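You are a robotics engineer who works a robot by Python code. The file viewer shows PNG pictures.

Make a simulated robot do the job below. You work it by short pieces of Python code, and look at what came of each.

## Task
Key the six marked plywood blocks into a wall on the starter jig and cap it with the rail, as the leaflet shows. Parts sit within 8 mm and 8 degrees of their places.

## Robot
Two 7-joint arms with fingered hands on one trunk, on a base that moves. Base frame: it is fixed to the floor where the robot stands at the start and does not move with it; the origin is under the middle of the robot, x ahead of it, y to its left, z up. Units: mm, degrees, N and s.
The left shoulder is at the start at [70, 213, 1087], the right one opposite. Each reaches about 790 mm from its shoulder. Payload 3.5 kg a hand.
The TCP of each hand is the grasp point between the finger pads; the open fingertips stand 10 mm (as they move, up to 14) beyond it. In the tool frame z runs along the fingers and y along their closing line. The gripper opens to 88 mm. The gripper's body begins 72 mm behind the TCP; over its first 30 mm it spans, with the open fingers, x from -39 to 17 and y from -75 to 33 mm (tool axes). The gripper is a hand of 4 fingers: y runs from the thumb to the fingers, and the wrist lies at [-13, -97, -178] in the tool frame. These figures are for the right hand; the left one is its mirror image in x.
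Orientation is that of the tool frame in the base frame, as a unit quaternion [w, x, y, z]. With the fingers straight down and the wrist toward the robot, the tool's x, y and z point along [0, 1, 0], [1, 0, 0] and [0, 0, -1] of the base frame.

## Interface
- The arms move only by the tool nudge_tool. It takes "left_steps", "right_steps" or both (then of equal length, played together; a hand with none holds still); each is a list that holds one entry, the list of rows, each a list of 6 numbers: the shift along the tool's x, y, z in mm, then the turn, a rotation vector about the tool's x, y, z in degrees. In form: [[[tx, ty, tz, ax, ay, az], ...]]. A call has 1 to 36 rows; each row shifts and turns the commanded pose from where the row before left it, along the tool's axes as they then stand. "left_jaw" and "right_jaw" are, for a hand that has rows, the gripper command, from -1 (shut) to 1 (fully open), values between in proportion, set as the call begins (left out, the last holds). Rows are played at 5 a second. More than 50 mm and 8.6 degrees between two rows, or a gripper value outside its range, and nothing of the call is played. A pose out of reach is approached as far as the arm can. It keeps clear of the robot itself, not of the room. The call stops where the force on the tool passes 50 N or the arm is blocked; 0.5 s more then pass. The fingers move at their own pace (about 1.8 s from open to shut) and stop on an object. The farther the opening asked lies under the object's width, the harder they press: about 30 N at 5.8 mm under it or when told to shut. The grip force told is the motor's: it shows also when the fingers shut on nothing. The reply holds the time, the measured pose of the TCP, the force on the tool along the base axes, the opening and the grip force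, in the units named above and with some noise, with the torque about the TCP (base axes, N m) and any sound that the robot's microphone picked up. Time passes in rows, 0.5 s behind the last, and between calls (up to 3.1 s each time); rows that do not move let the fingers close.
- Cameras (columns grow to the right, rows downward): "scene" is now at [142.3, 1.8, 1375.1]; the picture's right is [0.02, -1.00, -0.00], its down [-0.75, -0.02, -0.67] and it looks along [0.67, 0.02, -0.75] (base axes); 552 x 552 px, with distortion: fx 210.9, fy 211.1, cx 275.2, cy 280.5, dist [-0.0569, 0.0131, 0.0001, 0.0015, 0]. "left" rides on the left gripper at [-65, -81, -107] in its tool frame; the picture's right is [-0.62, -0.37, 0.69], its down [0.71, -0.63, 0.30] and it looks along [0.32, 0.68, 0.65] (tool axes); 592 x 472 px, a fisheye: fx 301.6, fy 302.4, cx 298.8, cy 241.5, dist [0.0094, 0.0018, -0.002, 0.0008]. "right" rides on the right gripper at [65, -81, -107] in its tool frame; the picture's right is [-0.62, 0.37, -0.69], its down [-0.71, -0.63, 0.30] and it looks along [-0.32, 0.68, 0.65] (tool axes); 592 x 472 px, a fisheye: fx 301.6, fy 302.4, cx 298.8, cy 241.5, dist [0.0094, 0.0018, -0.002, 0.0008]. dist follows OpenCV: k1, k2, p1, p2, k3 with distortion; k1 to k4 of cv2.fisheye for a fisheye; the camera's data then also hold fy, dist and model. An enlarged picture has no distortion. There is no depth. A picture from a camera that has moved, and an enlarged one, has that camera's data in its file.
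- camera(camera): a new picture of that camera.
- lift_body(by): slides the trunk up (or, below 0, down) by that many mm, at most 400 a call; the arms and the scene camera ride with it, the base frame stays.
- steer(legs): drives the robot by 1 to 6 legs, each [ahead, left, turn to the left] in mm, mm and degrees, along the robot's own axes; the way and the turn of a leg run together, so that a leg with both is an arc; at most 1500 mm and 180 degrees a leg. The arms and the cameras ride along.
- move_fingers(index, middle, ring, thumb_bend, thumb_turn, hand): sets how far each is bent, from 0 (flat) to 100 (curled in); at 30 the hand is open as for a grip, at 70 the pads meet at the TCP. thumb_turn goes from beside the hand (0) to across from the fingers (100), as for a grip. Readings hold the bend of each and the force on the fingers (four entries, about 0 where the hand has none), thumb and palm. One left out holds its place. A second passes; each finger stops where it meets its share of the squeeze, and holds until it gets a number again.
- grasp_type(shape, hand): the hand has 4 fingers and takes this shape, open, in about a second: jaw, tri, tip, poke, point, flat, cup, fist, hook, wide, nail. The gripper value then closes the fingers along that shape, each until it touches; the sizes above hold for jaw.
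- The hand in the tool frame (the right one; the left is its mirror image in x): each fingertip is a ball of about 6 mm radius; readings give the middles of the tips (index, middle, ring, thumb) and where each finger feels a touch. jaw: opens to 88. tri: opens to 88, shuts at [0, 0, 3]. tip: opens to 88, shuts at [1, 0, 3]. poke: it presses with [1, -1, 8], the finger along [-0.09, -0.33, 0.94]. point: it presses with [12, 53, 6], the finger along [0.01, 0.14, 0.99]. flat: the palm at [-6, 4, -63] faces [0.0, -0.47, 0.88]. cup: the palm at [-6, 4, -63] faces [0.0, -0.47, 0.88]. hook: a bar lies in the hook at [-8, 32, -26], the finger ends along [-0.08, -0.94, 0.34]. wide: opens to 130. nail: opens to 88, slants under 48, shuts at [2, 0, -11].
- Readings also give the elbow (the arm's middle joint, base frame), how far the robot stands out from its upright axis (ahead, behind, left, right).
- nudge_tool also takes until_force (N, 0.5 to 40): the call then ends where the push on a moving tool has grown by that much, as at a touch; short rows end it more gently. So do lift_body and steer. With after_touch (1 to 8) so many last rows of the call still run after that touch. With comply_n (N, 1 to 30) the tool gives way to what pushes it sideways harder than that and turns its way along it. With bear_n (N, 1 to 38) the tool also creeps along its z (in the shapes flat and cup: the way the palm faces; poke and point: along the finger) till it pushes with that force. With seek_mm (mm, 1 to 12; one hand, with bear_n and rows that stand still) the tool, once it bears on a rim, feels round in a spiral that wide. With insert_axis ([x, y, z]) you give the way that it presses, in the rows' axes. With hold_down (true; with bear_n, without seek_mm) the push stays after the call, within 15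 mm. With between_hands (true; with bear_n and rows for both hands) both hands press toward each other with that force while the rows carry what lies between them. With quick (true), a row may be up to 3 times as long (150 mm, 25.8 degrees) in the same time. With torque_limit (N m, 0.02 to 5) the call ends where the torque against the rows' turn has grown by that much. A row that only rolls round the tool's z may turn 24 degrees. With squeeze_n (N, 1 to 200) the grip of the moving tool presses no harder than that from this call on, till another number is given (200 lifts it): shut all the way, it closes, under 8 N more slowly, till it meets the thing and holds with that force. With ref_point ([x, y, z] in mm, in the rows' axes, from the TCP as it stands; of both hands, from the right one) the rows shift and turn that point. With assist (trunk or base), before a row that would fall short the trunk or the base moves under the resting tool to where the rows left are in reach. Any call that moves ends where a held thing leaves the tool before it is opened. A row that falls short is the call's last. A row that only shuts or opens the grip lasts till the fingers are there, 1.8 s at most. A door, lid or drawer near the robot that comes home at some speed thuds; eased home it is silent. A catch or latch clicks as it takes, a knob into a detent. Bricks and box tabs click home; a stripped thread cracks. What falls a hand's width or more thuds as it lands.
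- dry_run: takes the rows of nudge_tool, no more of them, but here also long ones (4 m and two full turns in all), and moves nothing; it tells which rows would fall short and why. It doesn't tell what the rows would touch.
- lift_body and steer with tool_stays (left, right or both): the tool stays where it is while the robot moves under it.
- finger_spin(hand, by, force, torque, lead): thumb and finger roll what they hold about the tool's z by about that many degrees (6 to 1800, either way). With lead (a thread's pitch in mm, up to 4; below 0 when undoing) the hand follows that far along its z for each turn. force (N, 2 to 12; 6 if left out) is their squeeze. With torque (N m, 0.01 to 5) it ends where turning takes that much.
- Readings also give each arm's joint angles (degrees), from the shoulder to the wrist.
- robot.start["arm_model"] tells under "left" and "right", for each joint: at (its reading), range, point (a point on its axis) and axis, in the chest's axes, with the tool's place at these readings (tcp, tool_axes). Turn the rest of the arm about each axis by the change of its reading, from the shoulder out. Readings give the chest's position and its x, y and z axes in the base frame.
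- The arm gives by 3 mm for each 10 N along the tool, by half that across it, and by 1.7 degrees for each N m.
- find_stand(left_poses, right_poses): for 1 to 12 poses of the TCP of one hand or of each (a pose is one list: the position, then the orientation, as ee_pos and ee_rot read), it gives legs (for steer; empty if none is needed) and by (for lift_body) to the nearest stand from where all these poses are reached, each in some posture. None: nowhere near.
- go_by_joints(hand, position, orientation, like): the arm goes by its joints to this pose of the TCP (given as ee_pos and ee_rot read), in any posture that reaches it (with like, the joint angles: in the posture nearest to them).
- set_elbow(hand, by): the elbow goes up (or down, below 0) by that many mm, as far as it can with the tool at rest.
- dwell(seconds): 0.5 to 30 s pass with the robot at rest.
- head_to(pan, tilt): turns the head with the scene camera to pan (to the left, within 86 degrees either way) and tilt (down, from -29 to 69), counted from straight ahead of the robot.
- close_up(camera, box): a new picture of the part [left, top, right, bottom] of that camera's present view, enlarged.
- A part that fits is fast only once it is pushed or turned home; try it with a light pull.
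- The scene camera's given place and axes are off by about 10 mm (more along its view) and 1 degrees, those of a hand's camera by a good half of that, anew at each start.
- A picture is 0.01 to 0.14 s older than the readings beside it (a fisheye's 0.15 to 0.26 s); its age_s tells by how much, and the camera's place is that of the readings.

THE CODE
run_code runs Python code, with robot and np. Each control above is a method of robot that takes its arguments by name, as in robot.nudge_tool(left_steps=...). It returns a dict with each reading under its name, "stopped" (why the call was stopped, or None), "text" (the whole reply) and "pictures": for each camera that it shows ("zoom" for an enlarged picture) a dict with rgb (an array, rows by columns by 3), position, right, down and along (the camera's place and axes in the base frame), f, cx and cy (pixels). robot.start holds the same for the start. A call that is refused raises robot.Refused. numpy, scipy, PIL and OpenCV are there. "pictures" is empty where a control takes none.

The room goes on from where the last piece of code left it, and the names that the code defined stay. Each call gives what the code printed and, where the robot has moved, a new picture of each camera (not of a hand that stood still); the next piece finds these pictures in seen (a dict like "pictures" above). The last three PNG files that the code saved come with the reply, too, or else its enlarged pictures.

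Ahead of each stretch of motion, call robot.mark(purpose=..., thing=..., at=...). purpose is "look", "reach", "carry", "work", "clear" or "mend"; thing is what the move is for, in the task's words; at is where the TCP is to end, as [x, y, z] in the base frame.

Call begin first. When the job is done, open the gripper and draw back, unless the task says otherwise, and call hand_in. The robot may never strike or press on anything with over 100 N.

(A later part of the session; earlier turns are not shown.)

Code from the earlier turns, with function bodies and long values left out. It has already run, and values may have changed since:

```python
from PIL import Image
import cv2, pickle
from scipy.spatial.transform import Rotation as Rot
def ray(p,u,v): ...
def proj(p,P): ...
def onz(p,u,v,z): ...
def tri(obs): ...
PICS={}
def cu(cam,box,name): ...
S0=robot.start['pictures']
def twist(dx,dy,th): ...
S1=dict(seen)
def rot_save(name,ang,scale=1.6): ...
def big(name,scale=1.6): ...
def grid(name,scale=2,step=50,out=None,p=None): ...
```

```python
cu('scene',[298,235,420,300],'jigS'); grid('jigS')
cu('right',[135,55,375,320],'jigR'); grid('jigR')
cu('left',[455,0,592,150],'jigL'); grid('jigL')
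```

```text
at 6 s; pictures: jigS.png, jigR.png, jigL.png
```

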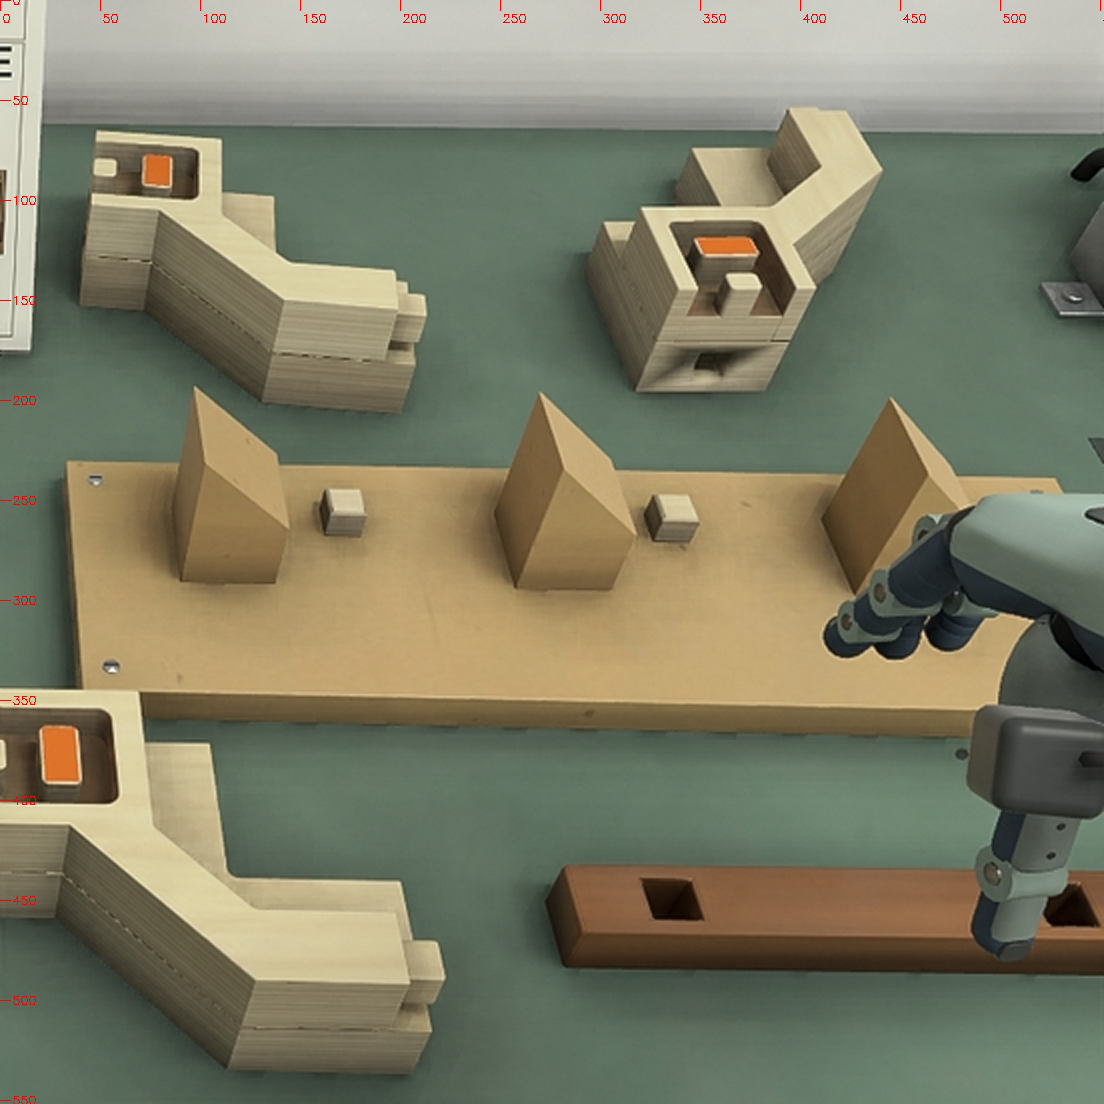

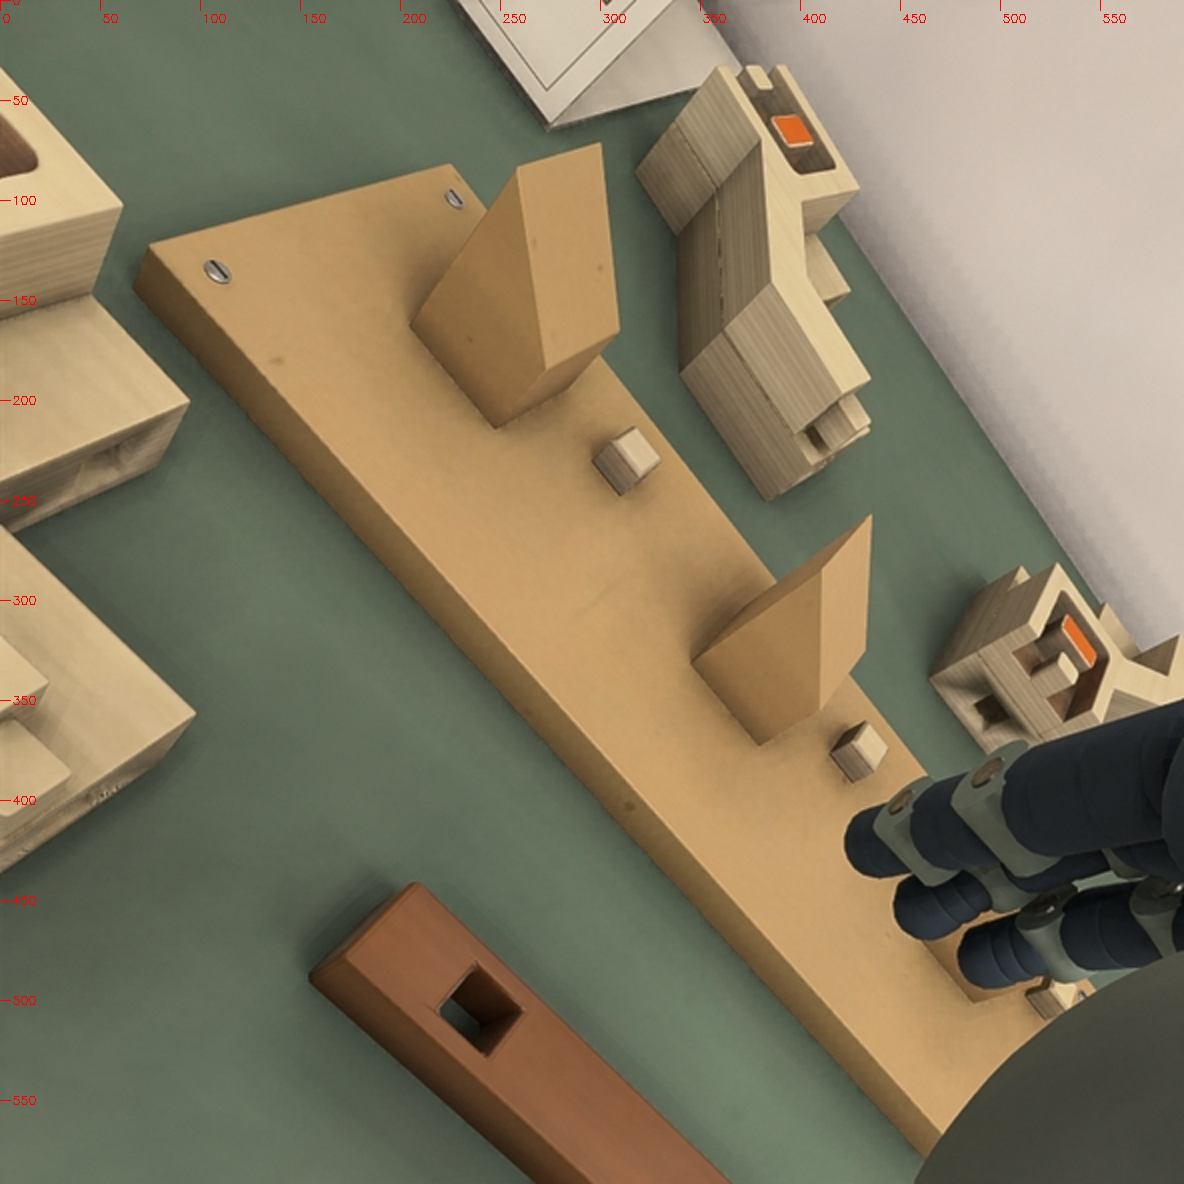

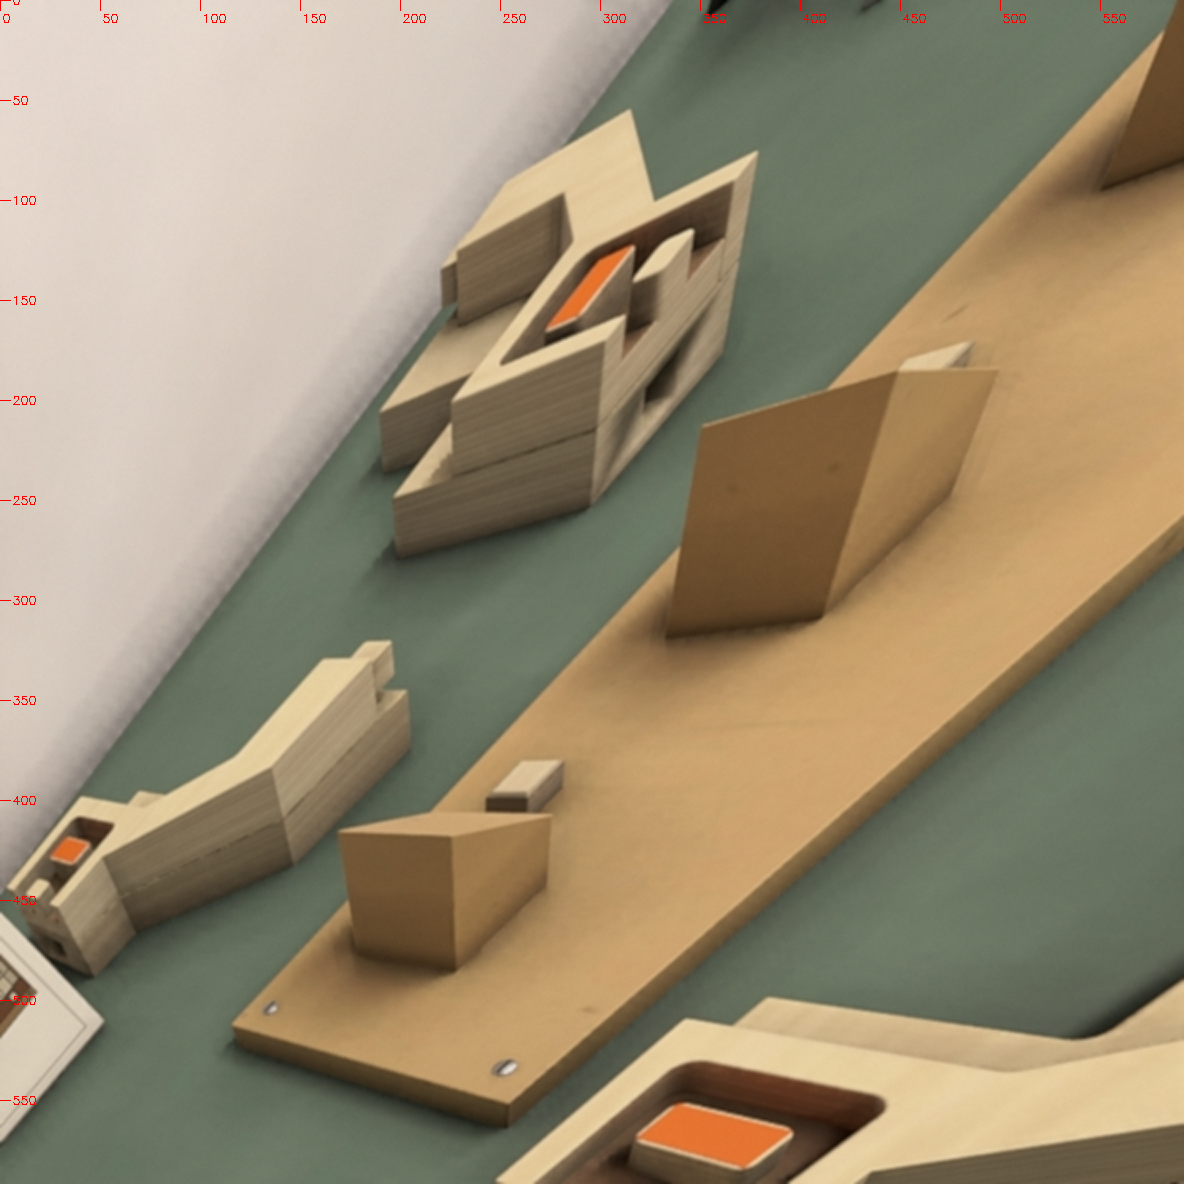

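```python
cu('right',[155,230,395,445],'railR'); grid('railR')
cu('scene',[160,235,255,330],'b1S'); grid('b1S')
cu('scene',[300,205,405,260],'o2S'); grid('o2S')
```

```text
at 6 s; pictures: railR.png, b1S.png, o2S.png
```

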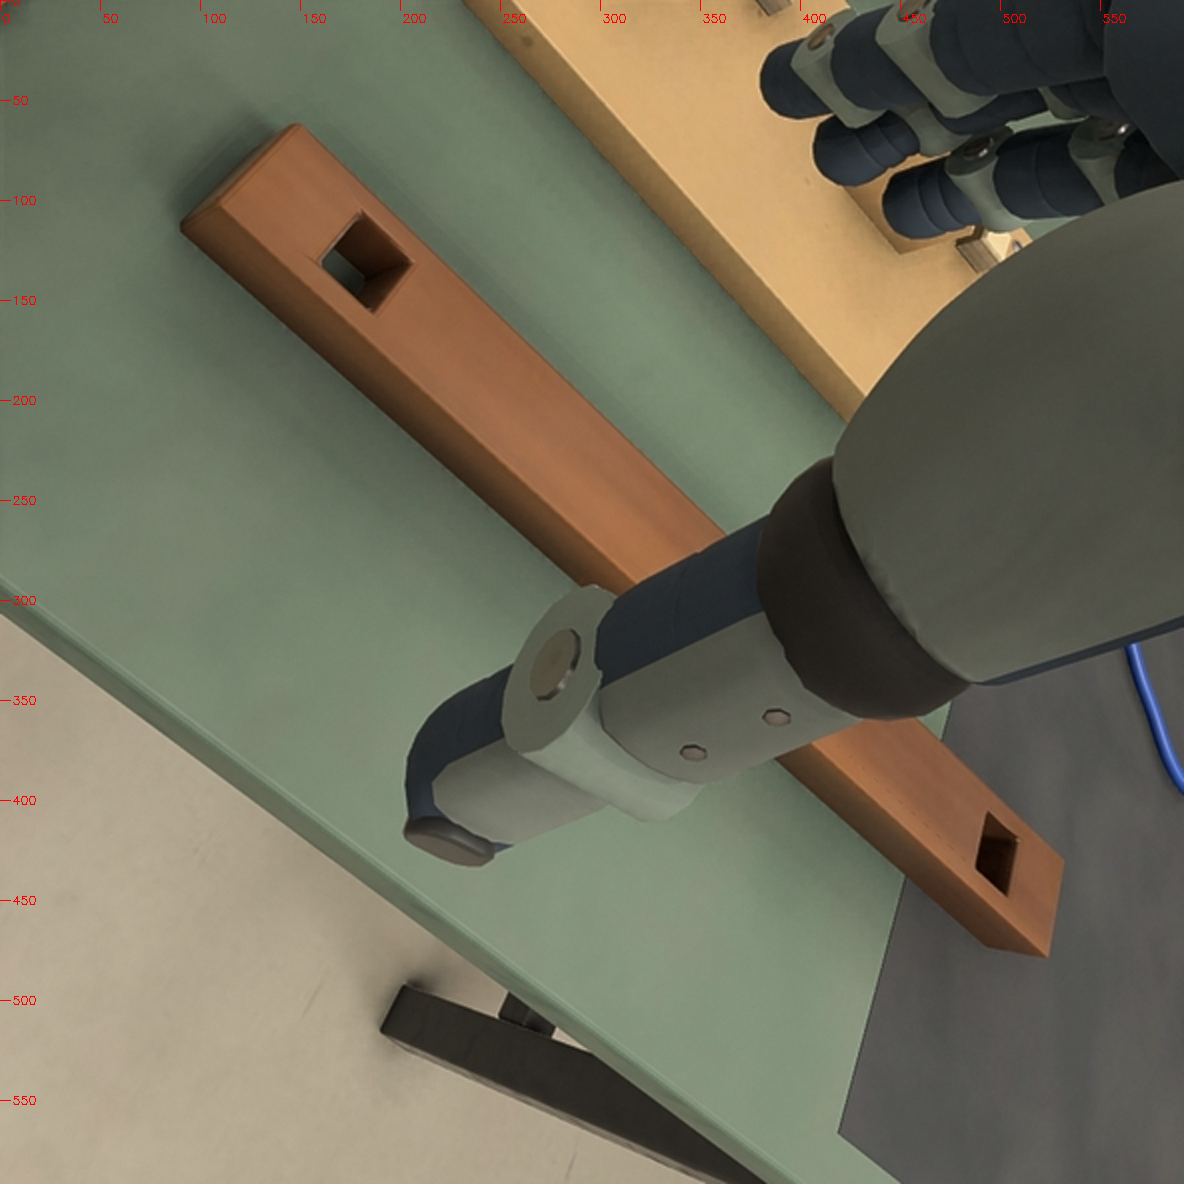

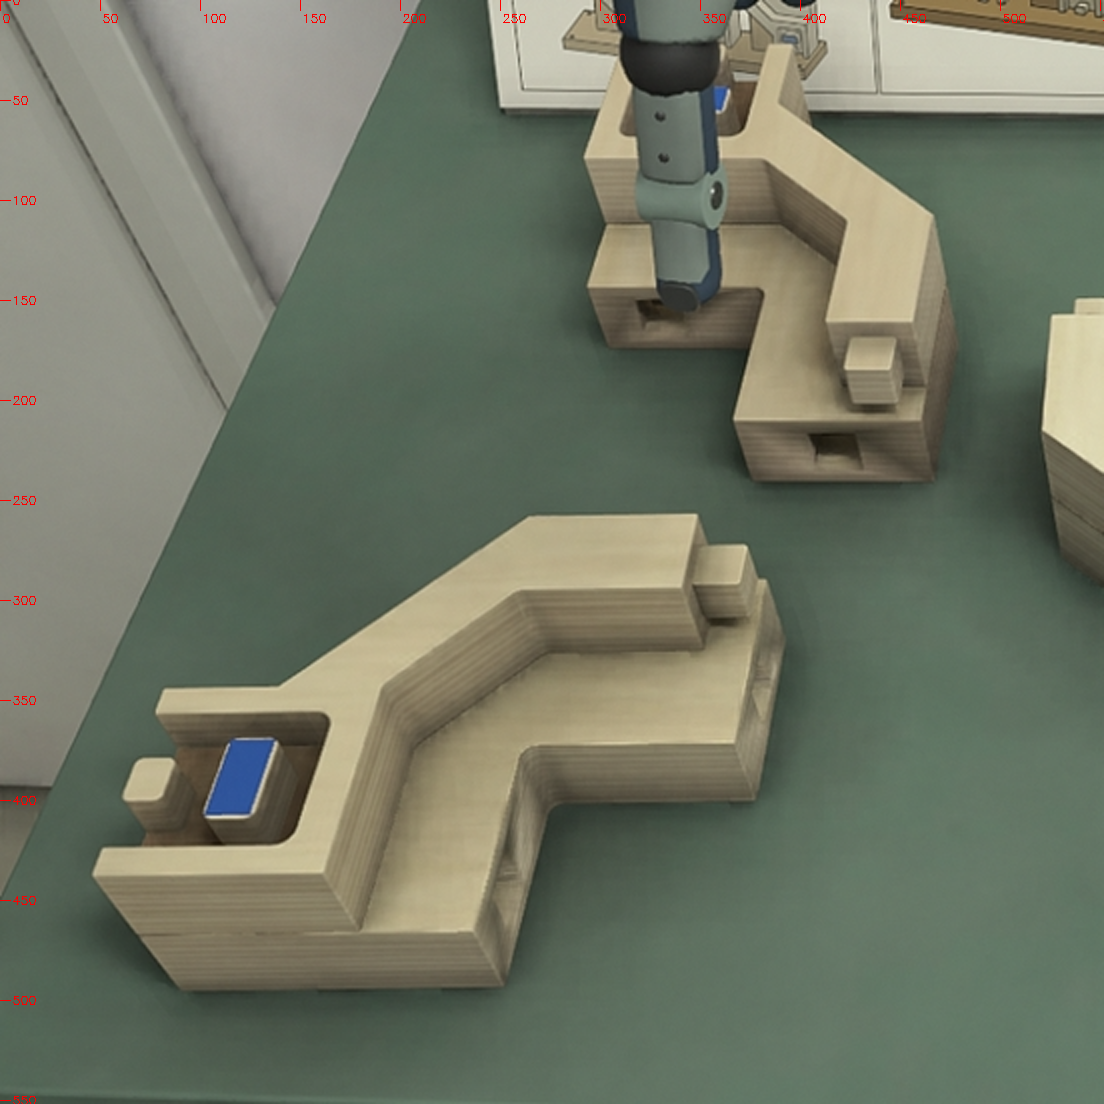

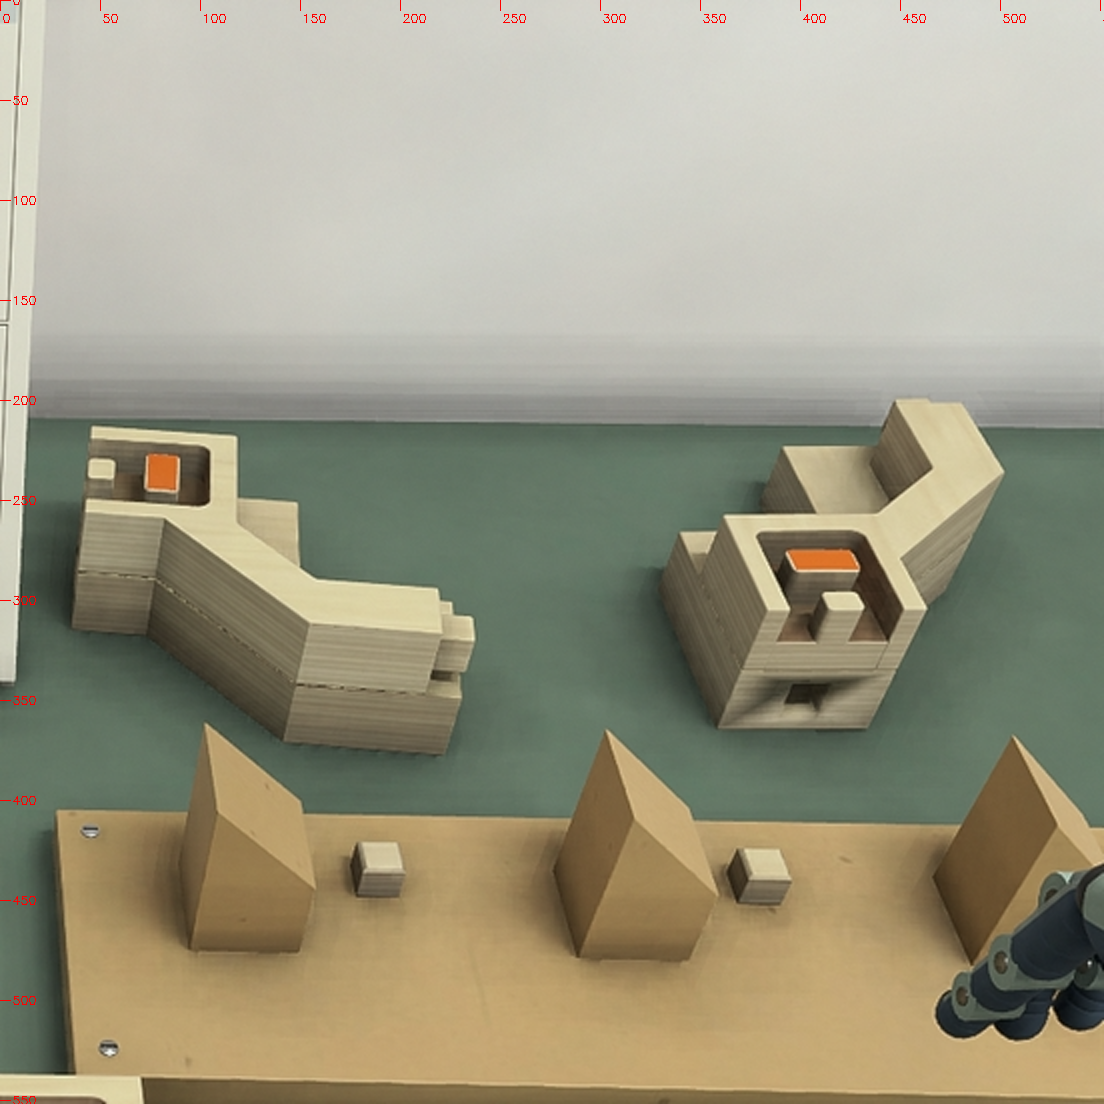

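```python
from scipy.optimize import least_squares
for k in ('scene','left','right'): PICS['S0'+k]=S0[k]; PICS['S1'+k]=S1[k]
CAMOF={'b3S':'scene','jigS':'scene','b1S':'scene','o2S':'scene','b3L':'left','jigL':'left','o1R':'right','jigR':'right','railR':'right'}
for k in ('scene','left','right'): CAMOF['S0'+k]=k; CAMOF['S1'+k]=k
def corr(p,c):
    R=np.stack([p['right'],p['down'],p['along']],1).astype(float)
    U,_,Vt=np.linalg.svd(R); R=U@Vt
    R2=R@Rot.from_rotvec(np.radians(c[3:6])).as_matrix()
    q=dict(p); q['position']=np.array(p['position'],float)+R@c[:3]; q['right'],q['down'],q['along']=R2.T
    return q
def Rz(a): return Rot.from_euler('z',a,degrees=True).as_matrix()
LIE=np.array([[1,0,0],[0,0,1],[0,-1,0.]])
P0=dict(a=31,h1=60,x3=-30,x4=-65,z4=95,h2=135,xl=-93,z7=92,z8=35,h3=90,xb=-32,h4=148,L=27,T=840,
        pitch=140,pt=15,px0=-110,px1=330,py0=-100,py1=30,wx0=-80,wx1=-35,wy0=-38,wy1=12,wz0=80,wz1=35,pg=7,pgh=14,
        rl=180,rw=14,rh=22,hh=8,ho=0)
def bpt(n,P,s):
    xy={'0':(-P['a'],0),'1':(P['a'],0),'2':(P['a'],P['h1']),'3':(P['x3'],P['h1']),'4':(P['x4'],P['z4']),'5':(P['x4'],P['h2']),'6':(P['xl'],P['h2']),'7':(P['xl'],P['z7']),'8':(-P['a'],P['z8'])}
    bk=dict(xy); bk.update({'2':(P['a'],P['h3']),'3':(P['xb'],P['h3']),'4':(P['xb'],P['h4']),'6':(P['xl'],P['h4'])})
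    if n[0]=='F': x,z=xy[n[1]]; y=-P['L']
    elif n[0]=='M': x,z=xy[n[1]]; y=0
    elif n[0]=='B': x,z=bk[n[1]]; y=0
    else: x,z=bk[n[1]]; y=P['L']
    return np.array([s*x,y,z])
def jpt(n,P):
    if n[0]=='P': return np.array([P['px'+n[1]],P['py'+n[2]],0 if n[3]=='t' else -P['pt']])
    k=int(n[1])*P['pitch']
    if n[0]=='W': return np.array([k+P['wx'+n[2]],P['wy'+n[3]],P['wz'+n[2]] if n[4]=='t' else 0])
    if n[0]=='G': return np.array([k+P['pg']*(2*int(n[2])-1),P['pg']*(2*int(n[3])-1),P['pgh'] if n[4]=='t' else 0])
def rpt(n,P):
    if n[0]=='R': return np.array([P['rl']*(2*int(n[1])-1),P['rw']*(2*int(n[2])-1),P['rh'] if n[3]=='t' else 0])
    return np.array([(int(n[1])-1)*P['pitch']+P['ho']+P['hh']*(2*int(n[2])-1),P['hh']*(2*int(n[3])-1),P['rh']])
OBS={
('b3S','b3'):dict(F0=(270,546),F1=(459,544),F2=(448,401),F3=(273,404),F4=(176,342),F5=(180,248),F6=(104,249),F7=(96,349),F8=(268,468),B2=(442,392),B4=(274,276),T0=(277,652),T1=(455,648),T7=(110,452)),
('b3S','o1'):dict(F1=(540,456),F0=(541,603),F2=(724,458),F3=(740,610),F4=(850,699),F5=(1008,703),F6=(1024,781),F7=(852,778),F8=(646,606),B2=(803,516),B3=(822,664),B4=(1014,669),T0=(537,708),T8=(632,709),T7=(822,877),T6=(1028,882),B6=(1048,835)),
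('b3L','b3'):dict(F0=(677,765),F1=(945,534),F2=(628,409),F3=(421,613),F4=(229,647),F5=(113,565),F6=(50,634),F7=(164,728),F8=(529,680),B2=(528,420),B3=(351,596),B4=(195,500),T0=(698,829),T1=(931,645),T7=(231,780),T8=(571,752)),
('b3L','o1'):dict(F1=(872,340),T1=(868,474)),
('o1R','b3'):dict(F0=(321,419),F1=(510,608),F2=(665,608),F3=(527,456),F4=(526,381),F5=(633,401),F6=(575,338),F7=(447,298),F8=(439,437),B2=(714,664),B4=(710,549),T0=(370,595)),
('o1R','o1'):dict(F0=(511,684),F1=(674,678),F2=(791,805),F3=(660,840),F4=(650,934),F5=(753,1043),F6=(686,1075),F7=(553,961),F8=(593,768),B2=(823,902),B3=(720,947),B4=(826,1052),B6=(705,1134),T7=(557,1037),T6=(704,1150),T0=(523,805)),
('o1R','b2'):dict(B2=(338,38),B4=(294,123),F7=(597,267),F8=(600,185),F0=(655,210),F5=(408,137)),
('b1S','b1'):dict(F0=(163,689),F1=(93,874),F2=(323,872),F3=(384,686),F4=(521,590),F5=(685,588),F6=(697,514),F7=(530,516),F8=(279,686),B2=(473,931),B4=(735,741),T1=(180,990),T2=(504,987),T4=(756,799),M2=(360,929),M5=(703,649)),
('b1S','b2'):dict(F2=(584,157),F3=(766,159),F4=(847,218),F5=(827,321),F6=(914,322),F7=(934,215),F8=(779,102),F0=(792,44),B2=(587,288),B4=(734,419),B6=(921,420),T2=(609,348),T4=(752,480),T6=(935,481)),
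('o2S','o2'):dict(F1=(92,426),F0=(85,513),F2=(237,436),F3=(238,526),F4=(316,578),F5=(438,589),F6=(441,632),F7=(308,624),F8=(163,519),B2=(298,503),T0=(72,628),T8=(148,635),T7=(284,741),T6=(447,754)),
('o2S','o3'):dict(F1=(769,611),F0=(926,608),F2=(724,516),F3=(879,514),F4=(932,468),F5=(896,401),F6=(963,403),F7=(1004,471),F8=(900,559),B2=(680,533),B4=(783,447),T1=(718,727),T0=(867,728)),
('jigR','o2'):dict(F0=(720,66),F1=(786,66),F2=(859,187),F3=(802,203),F4=(806,275),F5=(870,378),F6=(838,395),F7=(771,284),F8=(761,139),T0=(636,172),T8=(677,235),T7=(680,372),T6=(769,501),B2=(850,291)),
('jigR','o3'):dict(F2=(1059,563),F1=(1027,622),T1=(930,678),B2=(1021,566)),
('jigL','o3'):dict(F0=(757,151),F1=(604,335),F2=(453,402),F7=(631,109),F4=(563,192),F5=(458,250),B2=(393,497),B4=(381,412),T2=(398,556),T1=(591,505),T0=(724,352)),
('jigL','o2'):dict(F7=(273,767),F8=(105,857),F0=(53,906),T0=(93,975),T7=(293,861),T6=(409,747),F5=(323,659)),
('jigS','jig'):dict(P01t=(67,461),P11t=(1057,479),W000b=(181,581),W010b=(275,583),W000t=(205,462),W001t=(195,386),W010t=(289,526),W011t=(277,455),W100b=(515,587),W110b=(612,589),W100t=(563,467),W101t=(541,392),W110t=(635,535),W101b=(495,515),W201t=(891,397),W201b=(821,519),W200b=(854,594),G000b=(326,535),G010b=(362,536),G100b=(655,541),G110b=(692,542),G001t=(326,488),G011t=(361,489),G101t=(652,493),G111t=(689,494)),
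('jigR','jig'):dict(P00t=(150,244),P00b=(134,285),P01t=(451,164),W000b=(411,325),W010b=(496,428),W000t=(517,166),W001t=(601,143),W010t=(545,371),W011t=(620,331),W100b=(692,662),W110b=(760,745),W100t=(821,570),W101t=(871,514),W111t=(866,650),G000b=(594,461),G010b=(620,495),G001t=(636,426),G011t=(662,459),G100b=(831,753),G110b=(853,782),G101t=(867,721),G111t=(888,749),W210b=(976,1002)),
('jigL','jig'):dict(P01t=(233,1025),P00t=(509,1104),P00b=(508,1127),W001t=(340,830),W000t=(452,836),W010t=(551,815),W000b=(456,969),W010b=(546,886),W001b=(355,953),W101t=(703,426),W100t=(897,371),W110t=(997,369),W100b=(822,617),W101b=(667,637),W110b=(950,496),W201b=(1101,189)),
('b3L','jig'):dict(P01t=(437,85),P00t=(891,212),P00b=(889,253)),
('b3S','jig'):dict(P01t=(643,202),W001t=(786,120),W000b=(772,335),W010b=(877,337)),
('railR','rail'):dict(R01t=(298,123),R00t=(219,203),R00b=(180,228),R11t=(1064,861),R10t=(1048,956),R10b=(989,946),H001=(362,211),H011=(413,263),H010=(374,313),H000=(319,261),H201=(988,812),H211=(1019,842),H210=(1008,896),H200=(976,865)),
('jigS','rail'):dict(R01t=(566,866),R00t=(583,934),R00b=(563,966),H001=(640,878),H011=(689,879),H010=(704,920),H000=(655,920)),
}
OBS[('o1R','b2')].pop('F0')
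def world(obj,n,P):
    x,y,yaw=P[obj+'x'],P[obj+'y'],P[obj+'r']
    if obj=='jig': return Rz(yaw)@jpt(n,P)+[x,y,P['T']+P['pt']]
    if obj=='rail': return Rz(yaw)@rpt(n,P)+[x,y,P['T']]
    return Rz(yaw)@LIE@bpt(n,P,1 if obj[0]=='b' else -1)+[x,y,P['T']+P['L']]
init=dict(b1=(400,-200,-100),b2=(530,80,170),b3=(710,-210,-10),o1=(770,-220,-100),o2=(880,100,-100),o3=(1140,-20,-10),jig=(940,-80,-11),rail=(1150,-310,-11))
for o,v in init.items():
    for k,x in zip('xyr',v): P0[o+k]=x
for c in ('scene','left','right'):
    for i in range(6): P0[c+str(i)]=0.
def cam(name,P): 
    c=CAMOF[name]; return corr(PICS[name],np.array([P[c+str(i)] for i in range(6)]))
SIG={'scene':[6,6,12,.7,.7,.7],'left':[3.5,3.5,6,.4,.4,.4],'right':[3.5,3.5,6,.4,.4,.4]}
keys=list(P0)
def res(x,verbose=False):
    P=dict(zip(keys,x)); out=[]
    for (pn,obj),d in OBS.items():
        c=cam(pn,P); W=np.array([world(obj,n,P) for n in d]); uv=(np.array(list(d.values()))+0.5)/2-0.5
        e=proj(c,W)-uv; out.append(e.ravel())
        if verbose: print(pn,obj,'rms %.2f'%np.sqrt((e**2).mean()),[(n,np.round(ee,1).tolist()) for n,ee in zip(d,e) if np.abs(ee).max()>2])
    for c in SIG: out.append(np.array([P[c+str(i)]/SIG[c][i] for i in range(6)]))
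    return np.concatenate(out)
sol=least_squares(res,[P0[k] for k in keys],loss='soft_l1',x_scale='jac')
P=dict(zip(keys,sol.x)); res(sol.x,True)
print({k:round(float(v),2) for k,v in P.items()})
```

```text
b3S b3 rms 0.85 [('T7', [1.8, 2.8])]
b3S o1 rms 0.61 []
b3L b3 rms 0.92 [('T7', [3.4, 1.5])]
b3L o1 rms 1.21 [('T1', [-0.1, -2.4])]
o1R b3 rms 1.05 [('F5', [0.3, 4.2])]
o1R o1 rms 1.20 [('F5', [1.0, -3.6]), ('B3', [-2.0, -1.0]), ('T6', [-3.2, 0.8])]
o1R b2 rms 1.18 [('F7', [-0.9, 3.5])]
b1S b1 rms 0.62 []
b1S b2 rms 0.55 []
o2S o2 rms 0.62 []
o2S o3 rms 0.64 []
jigR o2 rms 0.84 [('F6', [2.3, -1.2])]
jigR o3 rms 0.63 []
jigL o3 rms 0.68 []
jigL o2 rms 1.03 [('F0', [2.4, 0.0])]
jigS jig rms 0.50 []
jigR jig rms 0.56 []
jigL jig rms 0.65 []
b3L jig rms 0.83 []
b3S jig rms 0.48 []
railR rail rms 0.71 []
jigS rail rms 0.57 []
{'a': 29.0, 'h1': 58.23, 'x3': -29.26, 'x4': -61.11, 'z4': 87.68, 'h2': 132.48, 'xl': -87.72, 'z7': 85.15, 'z8': 30.58, 'h3': 87.53, 'xb': -29.66, 'h4': 146.34, 'L': 28.57, 'T': 808.42, 'pitch': 132.39, 'pt': 16.96, 'px0': -110.5, 'px1': 300.88, 'py0': -91.99, 'py1': 33.76, 'wx0': -68.23, 'wx1': -30.88, 'wy0': -34.83, 'wy1': 7.25, 'wz0': 65.63, 'wz1': 30.91, 'pg': 7.16, 'pgh': 12.35, 'rl': 165.56, 'rw': 13.64, 'rh': 21.88, 'hh': 8.34, 'ho': 0.14, 'b1x': 393.75, 'b1y': -192.43, 'b1r': -98.21, 'b2x': 535.89, 'b2y': 88.69, 'b2r': 170.46, 'b3x': 711.73, 'b3y': -203.95, 'b3r': -7.42, 'o1x': 767.57, 'o1y': -206.17, 'o1r': -100.5, 'o2x': 893.12, 'o2y': 121.8, 'o2r': -106.92, 'o3x': 1145.97, 'o3y': -12.15, 'o3r': -9.15, 'jigx': 949.31, 'jigy': -82.06, 'jigr': -10.88, 'railx': 1128.42, 'raily': -302.87, 'railr': -9.98, 'scene0': -2.44, 'scene1': 3.12, 'scene2': 0.87, 'scene3': -1.31, 'scene4': -0.69, 'scene5': 0.52, 'left0': 0.37, 'left1': 0.35, 'left2': -1.96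, 'left3': 0.28, 'left4': -0.18, 'left5': 0.62, 'right0': 1.43, 'right1': -0.72, 'right2': 2.45, 'right3': 0.51, 'right4': -0.57, 'right5': 0.06}
at 6 s; pictures: none, as the robot has not moved
```

```python
def pose_of(obj,P):
    x,y,yaw=P[obj+'x'],P[obj+'y'],P[obj+'r']; T=np.eye(4)
    if obj=='jig': T[:3,:3]=Rz(yaw); T[:3,3]=[x,y,P['T']+P['pt']]
    elif obj=='rail': T[:3,:3]=Rz(yaw); T[:3,3]=[x,y,P['T']]
    else: T[:3,:3]=Rz(yaw)@LIE; T[:3,3]=[x,y,P['T']+P['L']]
    return T
def onplane(pn,obj,uv,ax,val):
    c=cam(pn,P); T=pose_of(obj,P); o,d=ray(c,(uv[0]+.5)/2-.5,(uv[1]+.5)/2-.5)
    o=T[:3,:3].T@(o-T[:3,3]); d=T[:3,:3].T@d
    return o+d*(val-o[ax])/d[ax]
L=P['L']
print('pocket',[onplane('b3S','b3',uv,1,-L) for uv in [(297,546),(430,544),(360,426)]],[onplane('b3L','b3',uv,1,-L) for uv in [(710,734),(906,568)]])
print('pocket floor',[onplane('b3S','b3',uv,2,0) for uv in [(299,573),(428,571)]],[onplane('b3L','b3',uv,2,0) for uv in [(715,751),(901,598)]])
print('boss',[onplane('b3S','b3',uv,1,-L) for uv in [(321,470),(401,470),(360,454),(360,488)]])
print('small',[onplane('b3S','b3',uv,1,-L) for uv in [(341,531),(385,531),(362,518),(362,545)]])
print('mortise',[onplane('b3S','b3',uv,2,0) for uv in [(342,611),(387,611),(340,638),(388,637)]])
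print('tenon b2',[onplane('b1S','b2',uv,2,P['h2']+13) for uv in [(845,370),(893,370),(851,403),(899,403)]])
print('tenon b1',[onplane('b1S','b1',uv,1,-21.3) for uv in [(706,546),(747,545),(739,584),(694,585)]])
print('tenon o1',[onplane('b3S','o1',uv,1,-21.3) for uv in [(1016,735),(1056,736),(1063,775),(1024,775)]])
for nm,ob,d in [('b3S','o1',OBS[('b3S','o1')]),('o1R','o1',OBS[('o1R','o1')]),('b3S','b3',OBS[('b3S','b3')]),('b3L','b3',OBS[('b3L','b3')]),('b1S','b1',OBS[('b1S','b1')])]:
    print(nm,ob,{n:np.round(onplane(nm,ob,uv,1,-L if n[0]=='F' else L if n[0]=='T' else 0)[[0,2]],1).tolist() for n,uv in d.items()})
cu('scene',[268,283,292,307],'mortS'); big('mortS',1.3)
cu('right',[330,165,390,225],'mortR'); big('mortR',1.3)
cu('left',[525,195,592,265],'mortL'); big('mortL',1.3)
```

```text
pocket [array([-20.44, -28.57,   0.04]), array([ 20.6 , -28.57,  -0.45]), array([  0.08, -28.57,  48.17])] [array([-20.67, -28.57,   0.15]), array([ 21.16, -28.57,   0.1 ])]
pocket floor [array([-20.31, -14.64,   0.  ]), array([ 20.19, -14.02,   0.  ])] [array([-20.73, -16.97,   0.  ]), array([ 20.54, -14.88,   0.  ])]
boss [array([-12.73, -28.57,  30.14]), array([ 12.7 , -28.57,  29.33]), array([ -0.18, -28.57,  36.37]), array([ -0.49, -28.57,  22.4 ])]
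small [array([ -6.77, -28.57,   5.46]), array([  6.88, -28.57,   5.04]), array([ -0.14, -28.57,  10.37]), array([ -0.38, -28.57,  -0.19])]
mortise [array([-7.21,  6.4 ,  0.  ]), array([7.27, 7.02, 0.  ]), array([-8.15, 21.54,  0.  ]), array([ 7.56, 21.65,  0.  ])]
tenon b2 [array([-67.45, -20.56, 145.48]), array([-82.01, -20.6 , 145.48]), array([-66.78,  -6.08, 145.48]), array([-81.56,  -6.13, 145.48])]
tenon b1 [array([-82.17, -21.3 , 134.24]), array([-82.33, -21.3 , 145.84]), array([-68.13, -21.3 , 145.81]), array([-68.  , -21.3 , 133.24])]
tenon o1 [array([ 67.31, -21.3 , 135.44]), array([ 67.36, -21.3 , 146.87]), array([ 80.34, -21.3 , 146.44]), array([ 80.63, -21.3 , 135.4 ])]
b3S o1 {'F1': [-28.7, 0.0], 'F0': [28.9, -1.1], 'F2': [-29.2, 58.5], 'F3': [30.0, 58.4], 'F4': [60.9, 87.3], 'F5': [61.1, 132.6], 'F6': [87.0, 132.6], 'F7': [87.3, 84.7], 'F8': [29.2, 30.4], 'B2': [-28.8, 87.7], 'B3': [29.5, 87.3], 'B4': [29.9, 146.1], 'T0': [29.3, 0.7], 'T8': [28.9, 31.2], 'T7': [87.5, 85.3], 'T6': [87.5, 146.9], 'B6': [87.6, 146.0]}
o1R o1 {'F0': [28.5, 0.1], 'F1': [-28.2, -0.1], 'F2': [-29.5, 57.8], 'F3': [30.6, 58.9], 'F4': [59.9, 87.6], 'F5': [63.7, 134.2], 'F6': [87.7, 132.3], 'F7': [87.7, 85.3], 'F8': [29.1, 30.5], 'B2': [-27.8, 88.2], 'B3': [29.1, 88.9], 'B4': [30.1, 146.5], 'B6': [89.4, 146.6], 'T7': [87.7, 84.6], 'T6': [85.7, 147.2], 'T0': [28.7, 0.1]}
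b3S b3 {'F0': [-28.8, 0.3], 'F1': [29.5, -0.7], 'F2': [29.1, 58.0], 'F3': [-28.2, 58.6], 'F4': [-60.9, 87.4], 'F5': [-61.1, 132.3], 'F6': [-87.8, 132.7], 'F7': [-87.7, 85.1], 'F8': [-29.6, 31.5], 'B2': [29.0, 87.2], 'B4': [-29.5, 145.7], 'T0': [-29.1, -0.1], 'T1': [29.6, -0.3], 'T7': [-89.1, 87.8]}
b3L b3 {'F0': [-28.7, -0.2], 'F1': [29.1, 0.2], 'F2': [29.2, 58.5], 'F3': [-29.0, 58.1], 'F4': [-60.6, 87.6], 'F5': [-61.2, 132.5], 'F6': [-87.7, 132.7], 'F7': [-87.2, 84.7], 'F8': [-29.4, 30.6], 'B2': [28.8, 87.3], 'B3': [-29.7, 87.6], 'B4': [-29.9, 146.1], 'T0': [-28.8, 0.4], 'T1': [28.4, -0.7], 'T7': [-88.3, 87.3], 'T8': [-29.4, 30.6]}
b1S b1 {'F0': [-28.8, -0.4], 'F1': [28.8, 0.1], 'F2': [29.1, 58.1], 'F3': [-28.8, 58.7], 'F4': [-61.1, 88.3], 'F5': [-61.0, 133.6], 'F6': [-87.9, 132.3], 'F7': [-88.0, 85.0], 'F8': [-29.3, 30.5], 'B2': [29.4, 87.6], 'B4': [-29.8, 146.3], 'T1': [29.4, 0.1], 'T2': [29.7, 87.6], 'T4': [-29.8, 146.3], 'M2': [28.4, 57.8], 'M5': [-61.9, 132.1]}
at 6 s; pictures: mortS.png, mortR.png, mortL.png
```

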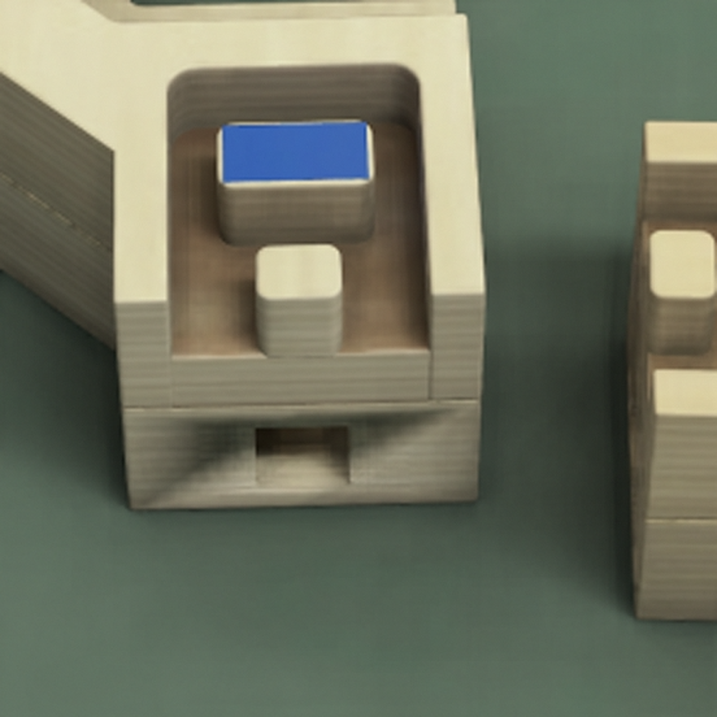

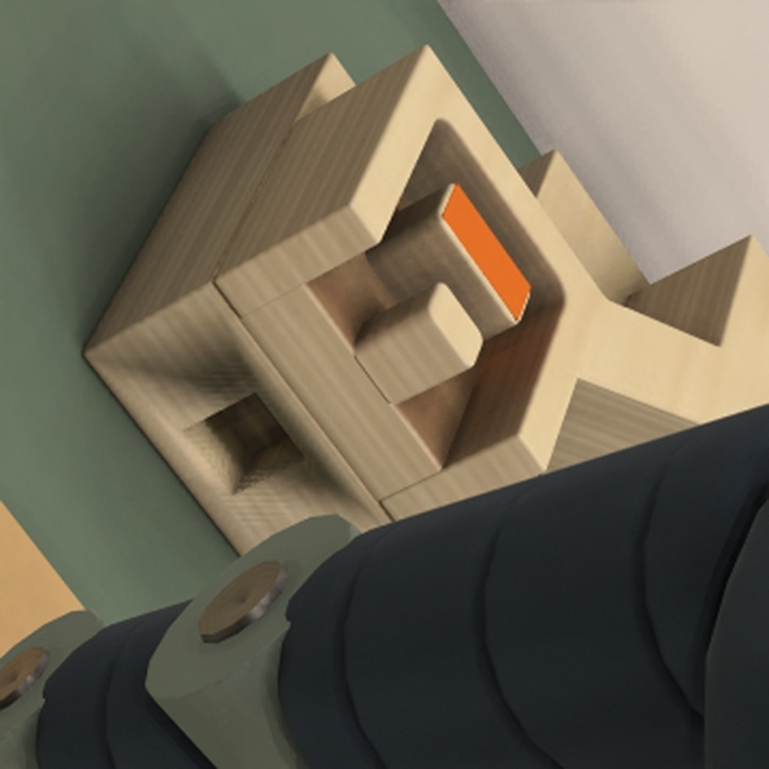

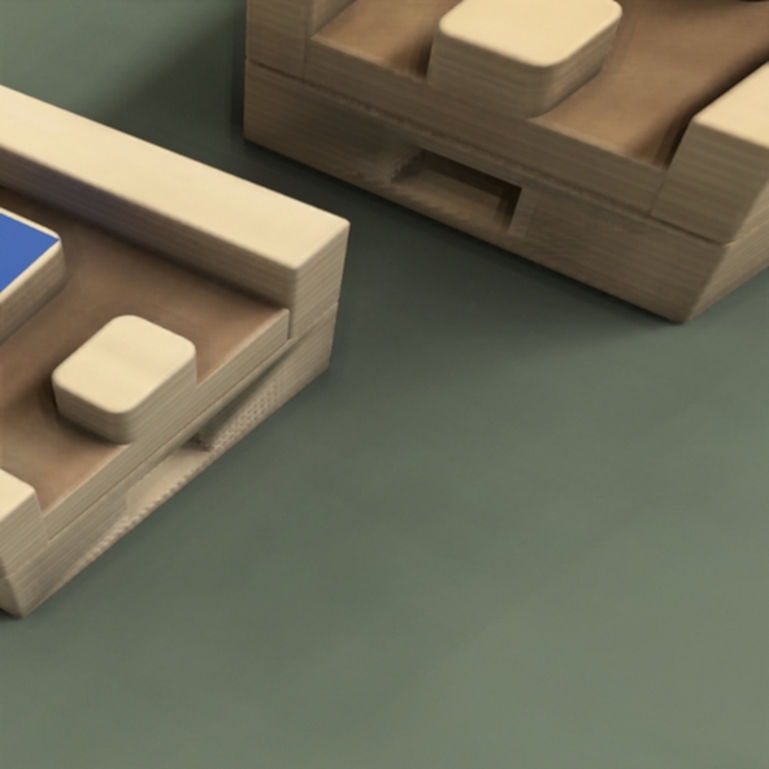

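```python
AM=robot.start['arm_model']
def mk(R,p):
    T=np.eye(4);T[:3,:3]=R;T[:3,3]=p;return T
def inv(T): return mk(T[:3,:3].T,-T[:3,:3].T@T[:3,3])
def app(T,X): return np.asarray(X,float)@T[:3,:3].T+T[:3,3]
def rv(a,t):
    K=np.array([[0,-a[2],a[1]],[a[2],0,-a[0]],[-a[1],a[0],0]]); return np.eye(3)+np.sin(t)*K+(1-np.cos(t))*K@K
ARM={}
for h in AM:
    m=AM[h]; ax=np.array(m['axis']); ax/=np.linalg.norm(ax,axis=1)[:,None]
    U,_,Vt=np.linalg.svd(np.array(m['tool_axes']).T)
    ARM[h]=dict(ax=ax,pt=np.array(m['point']),at=np.array(m['at']),rg=np.array(m['range']),T=mk(U@Vt,m['tcp']))
def fk(h,q,full=False):
    A=ARM[h]; T=np.eye(4); pts=[];axs=[]
    for i in range(7):
        pts.append(app(T,A['pt'][i])); axs.append(T[:3,:3]@A['ax'][i])
        R=rv(A['ax'][i],np.radians(q[i]-A['at'][i])); T=T@mk(R,A['pt'][i]-R@A['pt'][i])
    T=T@A['T']
    return (T,np.array(pts),np.array(axs)) if full else T
def ik(h,Tt,q0,it=60,center=0.15):
    A=ARM[h]; q=np.array(q0,float); lo,hi=A['rg'].T; mid=(lo+hi)/2; half=(hi-lo)/2
    for k in range(it):
        T,pts,axs=fk(h,q,True)
        e=np.r_[(Tt[:3,3]-T[:3,3])/200,Rot.from_matrix(Tt[:3,:3]@T[:3,:3].T).as_rotvec()]
        J=np.vstack([np.cross(axs,T[:3,3]-pts).T/200,axs.T])
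        Jp=J.T@np.linalg.inv(J@J.T+1e-3*np.eye(6))
        s=(q-mid)/half; g=-center*s**5*(1 if k<it-10 else 0)
        dq=Jp@e+(np.eye(7)-Jp@J)@g
        n=np.abs(dq).max(); 
        if n>0.3: dq*=0.3/n
        q=np.clip(q+np.degrees(dq),lo,hi)
        if n<1e-4: break
    T=fk(h,q); ep=np.linalg.norm(Tt[:3,3]-T[:3,3]); er=np.degrees(Rot.from_matrix(Tt[:3,:3]@T[:3,:3].T).magnitude())
    return q,ep,er,float(np.minimum(q-lo,hi-q).min())
JT=pose_of('jig',P); JT0=JT.copy(); JT0[2,3]=0
def chest(u,w,hd=0,z=1277):
    return JT0@mk(Rz(90+hd),[u,w,0])@mk(np.eye(3),[3,0,z])
def grasp(kind,alpha,flip=False,d=12,z=99):
    s=1 if kind=='b' else -1
    a=np.radians(alpha); zt=np.array([0,np.cos(a),-np.sin(a)]); yt=np.array([-1.,0,0])*(-1 if flip else 1)
    return mk(np.stack([np.cross(yt,zt),yt,zt],1),[-74.4*s,-P['L']+d,z])
def slot(kind,k):
    return JT@mk(np.eye(3),[k*P['pitch']+(0 if kind=='b' else -74.6),-14.3-(0 if kind=='b' else 28.6),0 if kind=='b' else 132.5])
SEEDS=[[120,30,-20,100,0,0,0],[60,60,-60,90,0,0,0],[30,20,0,90,0,30,0],[150,10,-20,120,-10,0,-15],[80,40,-30,90,0,40,90],[80,40,-30,90,0,40,-90]]
def best_ik(h,Tw,C):
    b=None
    for s in SEEDS:
        s=np.array(s,float)
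        if h=='left': s=s*[1,1,-1,1,-1,1,-1]
        o=ik(h,inv(C)@Tw,s)
        sc_=(o[3] if o[1]<1 and o[2]<0.5 else -o[1]-o[2])
        if b is None or sc_>b[0]: b=(sc_,o[0])
    return b
for o in ['b1','b2','b3','o1','o2','o3','rail']:
    T=inv(JT0)@pose_of(o,P); print(o,T[:3,3], (app(T,grasp(o[0],0)[:3,3]) if o!='rail' else ''))
print('robot',app(inv(JT0),[633.7,-725.7,0]))
c=cam('o2S',P); print('back edge',[app(inv(JT0),onz(c,u/2,v/2,P['T'])) for u,v in [(40,419),(500,424),(1090,428)]])
c=cam('b3S',P); print('front edge',[app(inv(JT0),onz(c,u/2,v/2,P['T'])) for u,v in [(10,945),(1090,976)]],'leaflet',[app(inv(JT0),onz(c,u/2,v/2,P['T'])) for u,v in [(10,76),(603,81)]])
for al in (20,35):
  for u in (-200,-100,0,100):
    for w in (-690,-600):
      b=best_ik('right',slot('b',0)@grasp('b',al),chest(u,w)); b2=best_ik('right',slot('o',0)@grasp('o',al),chest(u,w)); print(al,u,w,round(b[0]),b[1].round(),round(b2[0]),b2[1].round())
```

```text
b1 [-524.73 -213.28  836.99] [-429.31 -134.33  853.56]
b2 [-438.22   89.62  836.99] [-361.53   -7.61  853.56]
b3 [-210.3  -164.55  836.99] [-290.55  -70.23  853.56]
o1 [-155.04 -156.19  836.99] [ -55.54 -229.93  853.56]
o2 [-93.67 189.58 836.99] [ -3.04 105.18 853.56]
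o3 [179.92 105.78 836.99] [251.3  206.98 853.56]
rail [ 217.57 -183.02  808.42] 
robot [-188.41 -691.65    0.  ]
back edge [array([-102.53,  310.76,  808.42]), array([104.55, 310.25, 808.42]), array([365.51, 311.49, 808.42])]
front edge [array([-311.84, -273.82,  808.42]), array([   5.35, -272.82,  808.42])] leaflet [array([-371.04,  122.85,  808.42]), array([-121.02,  125.15,  808.42])]
20 -200 -690 22 [  86.   -1.  -19.   62.  -58.   43. -113.] 21 [ 113.   20.   -8.   91.  -63.   21. -138.]
20 -200 -600 13 [ 39.  48. 102.  96. -12.   6. 159.] 9 [ 118.   32.   -6.  115.  -65.   19. -163.]
20 -100 -690 23 [ 41.  21. 118.  69.   3.   5. 149.] 28 [ 114.    5.   -4.   95.  -56.   34. -131.]
20 -100 -600 21 [ 36.  33. 107.  93. -11.  16. 151.] 13 [ 115.   16.    2.  118.  -64.   38. -159.]
20 0 -690 28 [ 43.   5. 118.  57.  -1.   9. 144.] 22 [ 113.   -1.   13.   93.  -36.   39. -124.]
20 0 -600 31 [ 34.  15. 110.  83. -11.  22. 141.] 20 [ 117.   -3.   10.  114.  -50.   53. -139.]
20 100 -690 4 [ 49. -19. 117.  26.  -6.   0. 141.] 23 [ 46.   8. 124.  84.   8.  34. 148.]
20 100 -600 19 [ 36.  -4. 108.  65. -16.  21. 138.] 29 [ 38.  14. 117. 105.  -2.  46. 143.]
35 -200 -690 27 [  93.    4.   -7.   65.  -48.   21. -108.] 31 [ 119.   16.  -10.   89.  -53.    9. -118.]
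35 -200 -600 27 [  99.    8.   -5.   92.  -57.   30. -130.] 28 [ 127.   22.  -13.  114.  -56.   14. -137.]
35 -100 -690 22 [  93.   -1.    9.   65.  -33.   20. -109.] 38 [ 119.   15.   11.   95.  -33.   14. -120.]
35 -100 -600 23 [  99.   -0.    8.   92.  -40.   36. -123.] 27 [ 126.    9.   -1.  117.  -48.   29. -128.]
35 0 -690 20 [ 47.   3. 127.  56.  18.  17. 152.] 32 [ 114.    9.   28.   92.  -16.   19. -117.]
35 0 -600 21 [ 33.  12. 125.  85.  13.  32. 151.] 30 [ 123.    7.   22.  114.  -22.   36. -118.]
35 100 -690 4 [ 55. -19. 124.  23.  10.   9. 149.] 23 [ 107.   -0.   43.   81.   -1.   20. -115.]
35 100 -600 18 [ 37.  -5. 121.  68.   4.  32. 145.] 25 [ 113.    2.   45.  103.    3.   37. -111.]
at 6 s; pictures: none, as the robot has not moved
```

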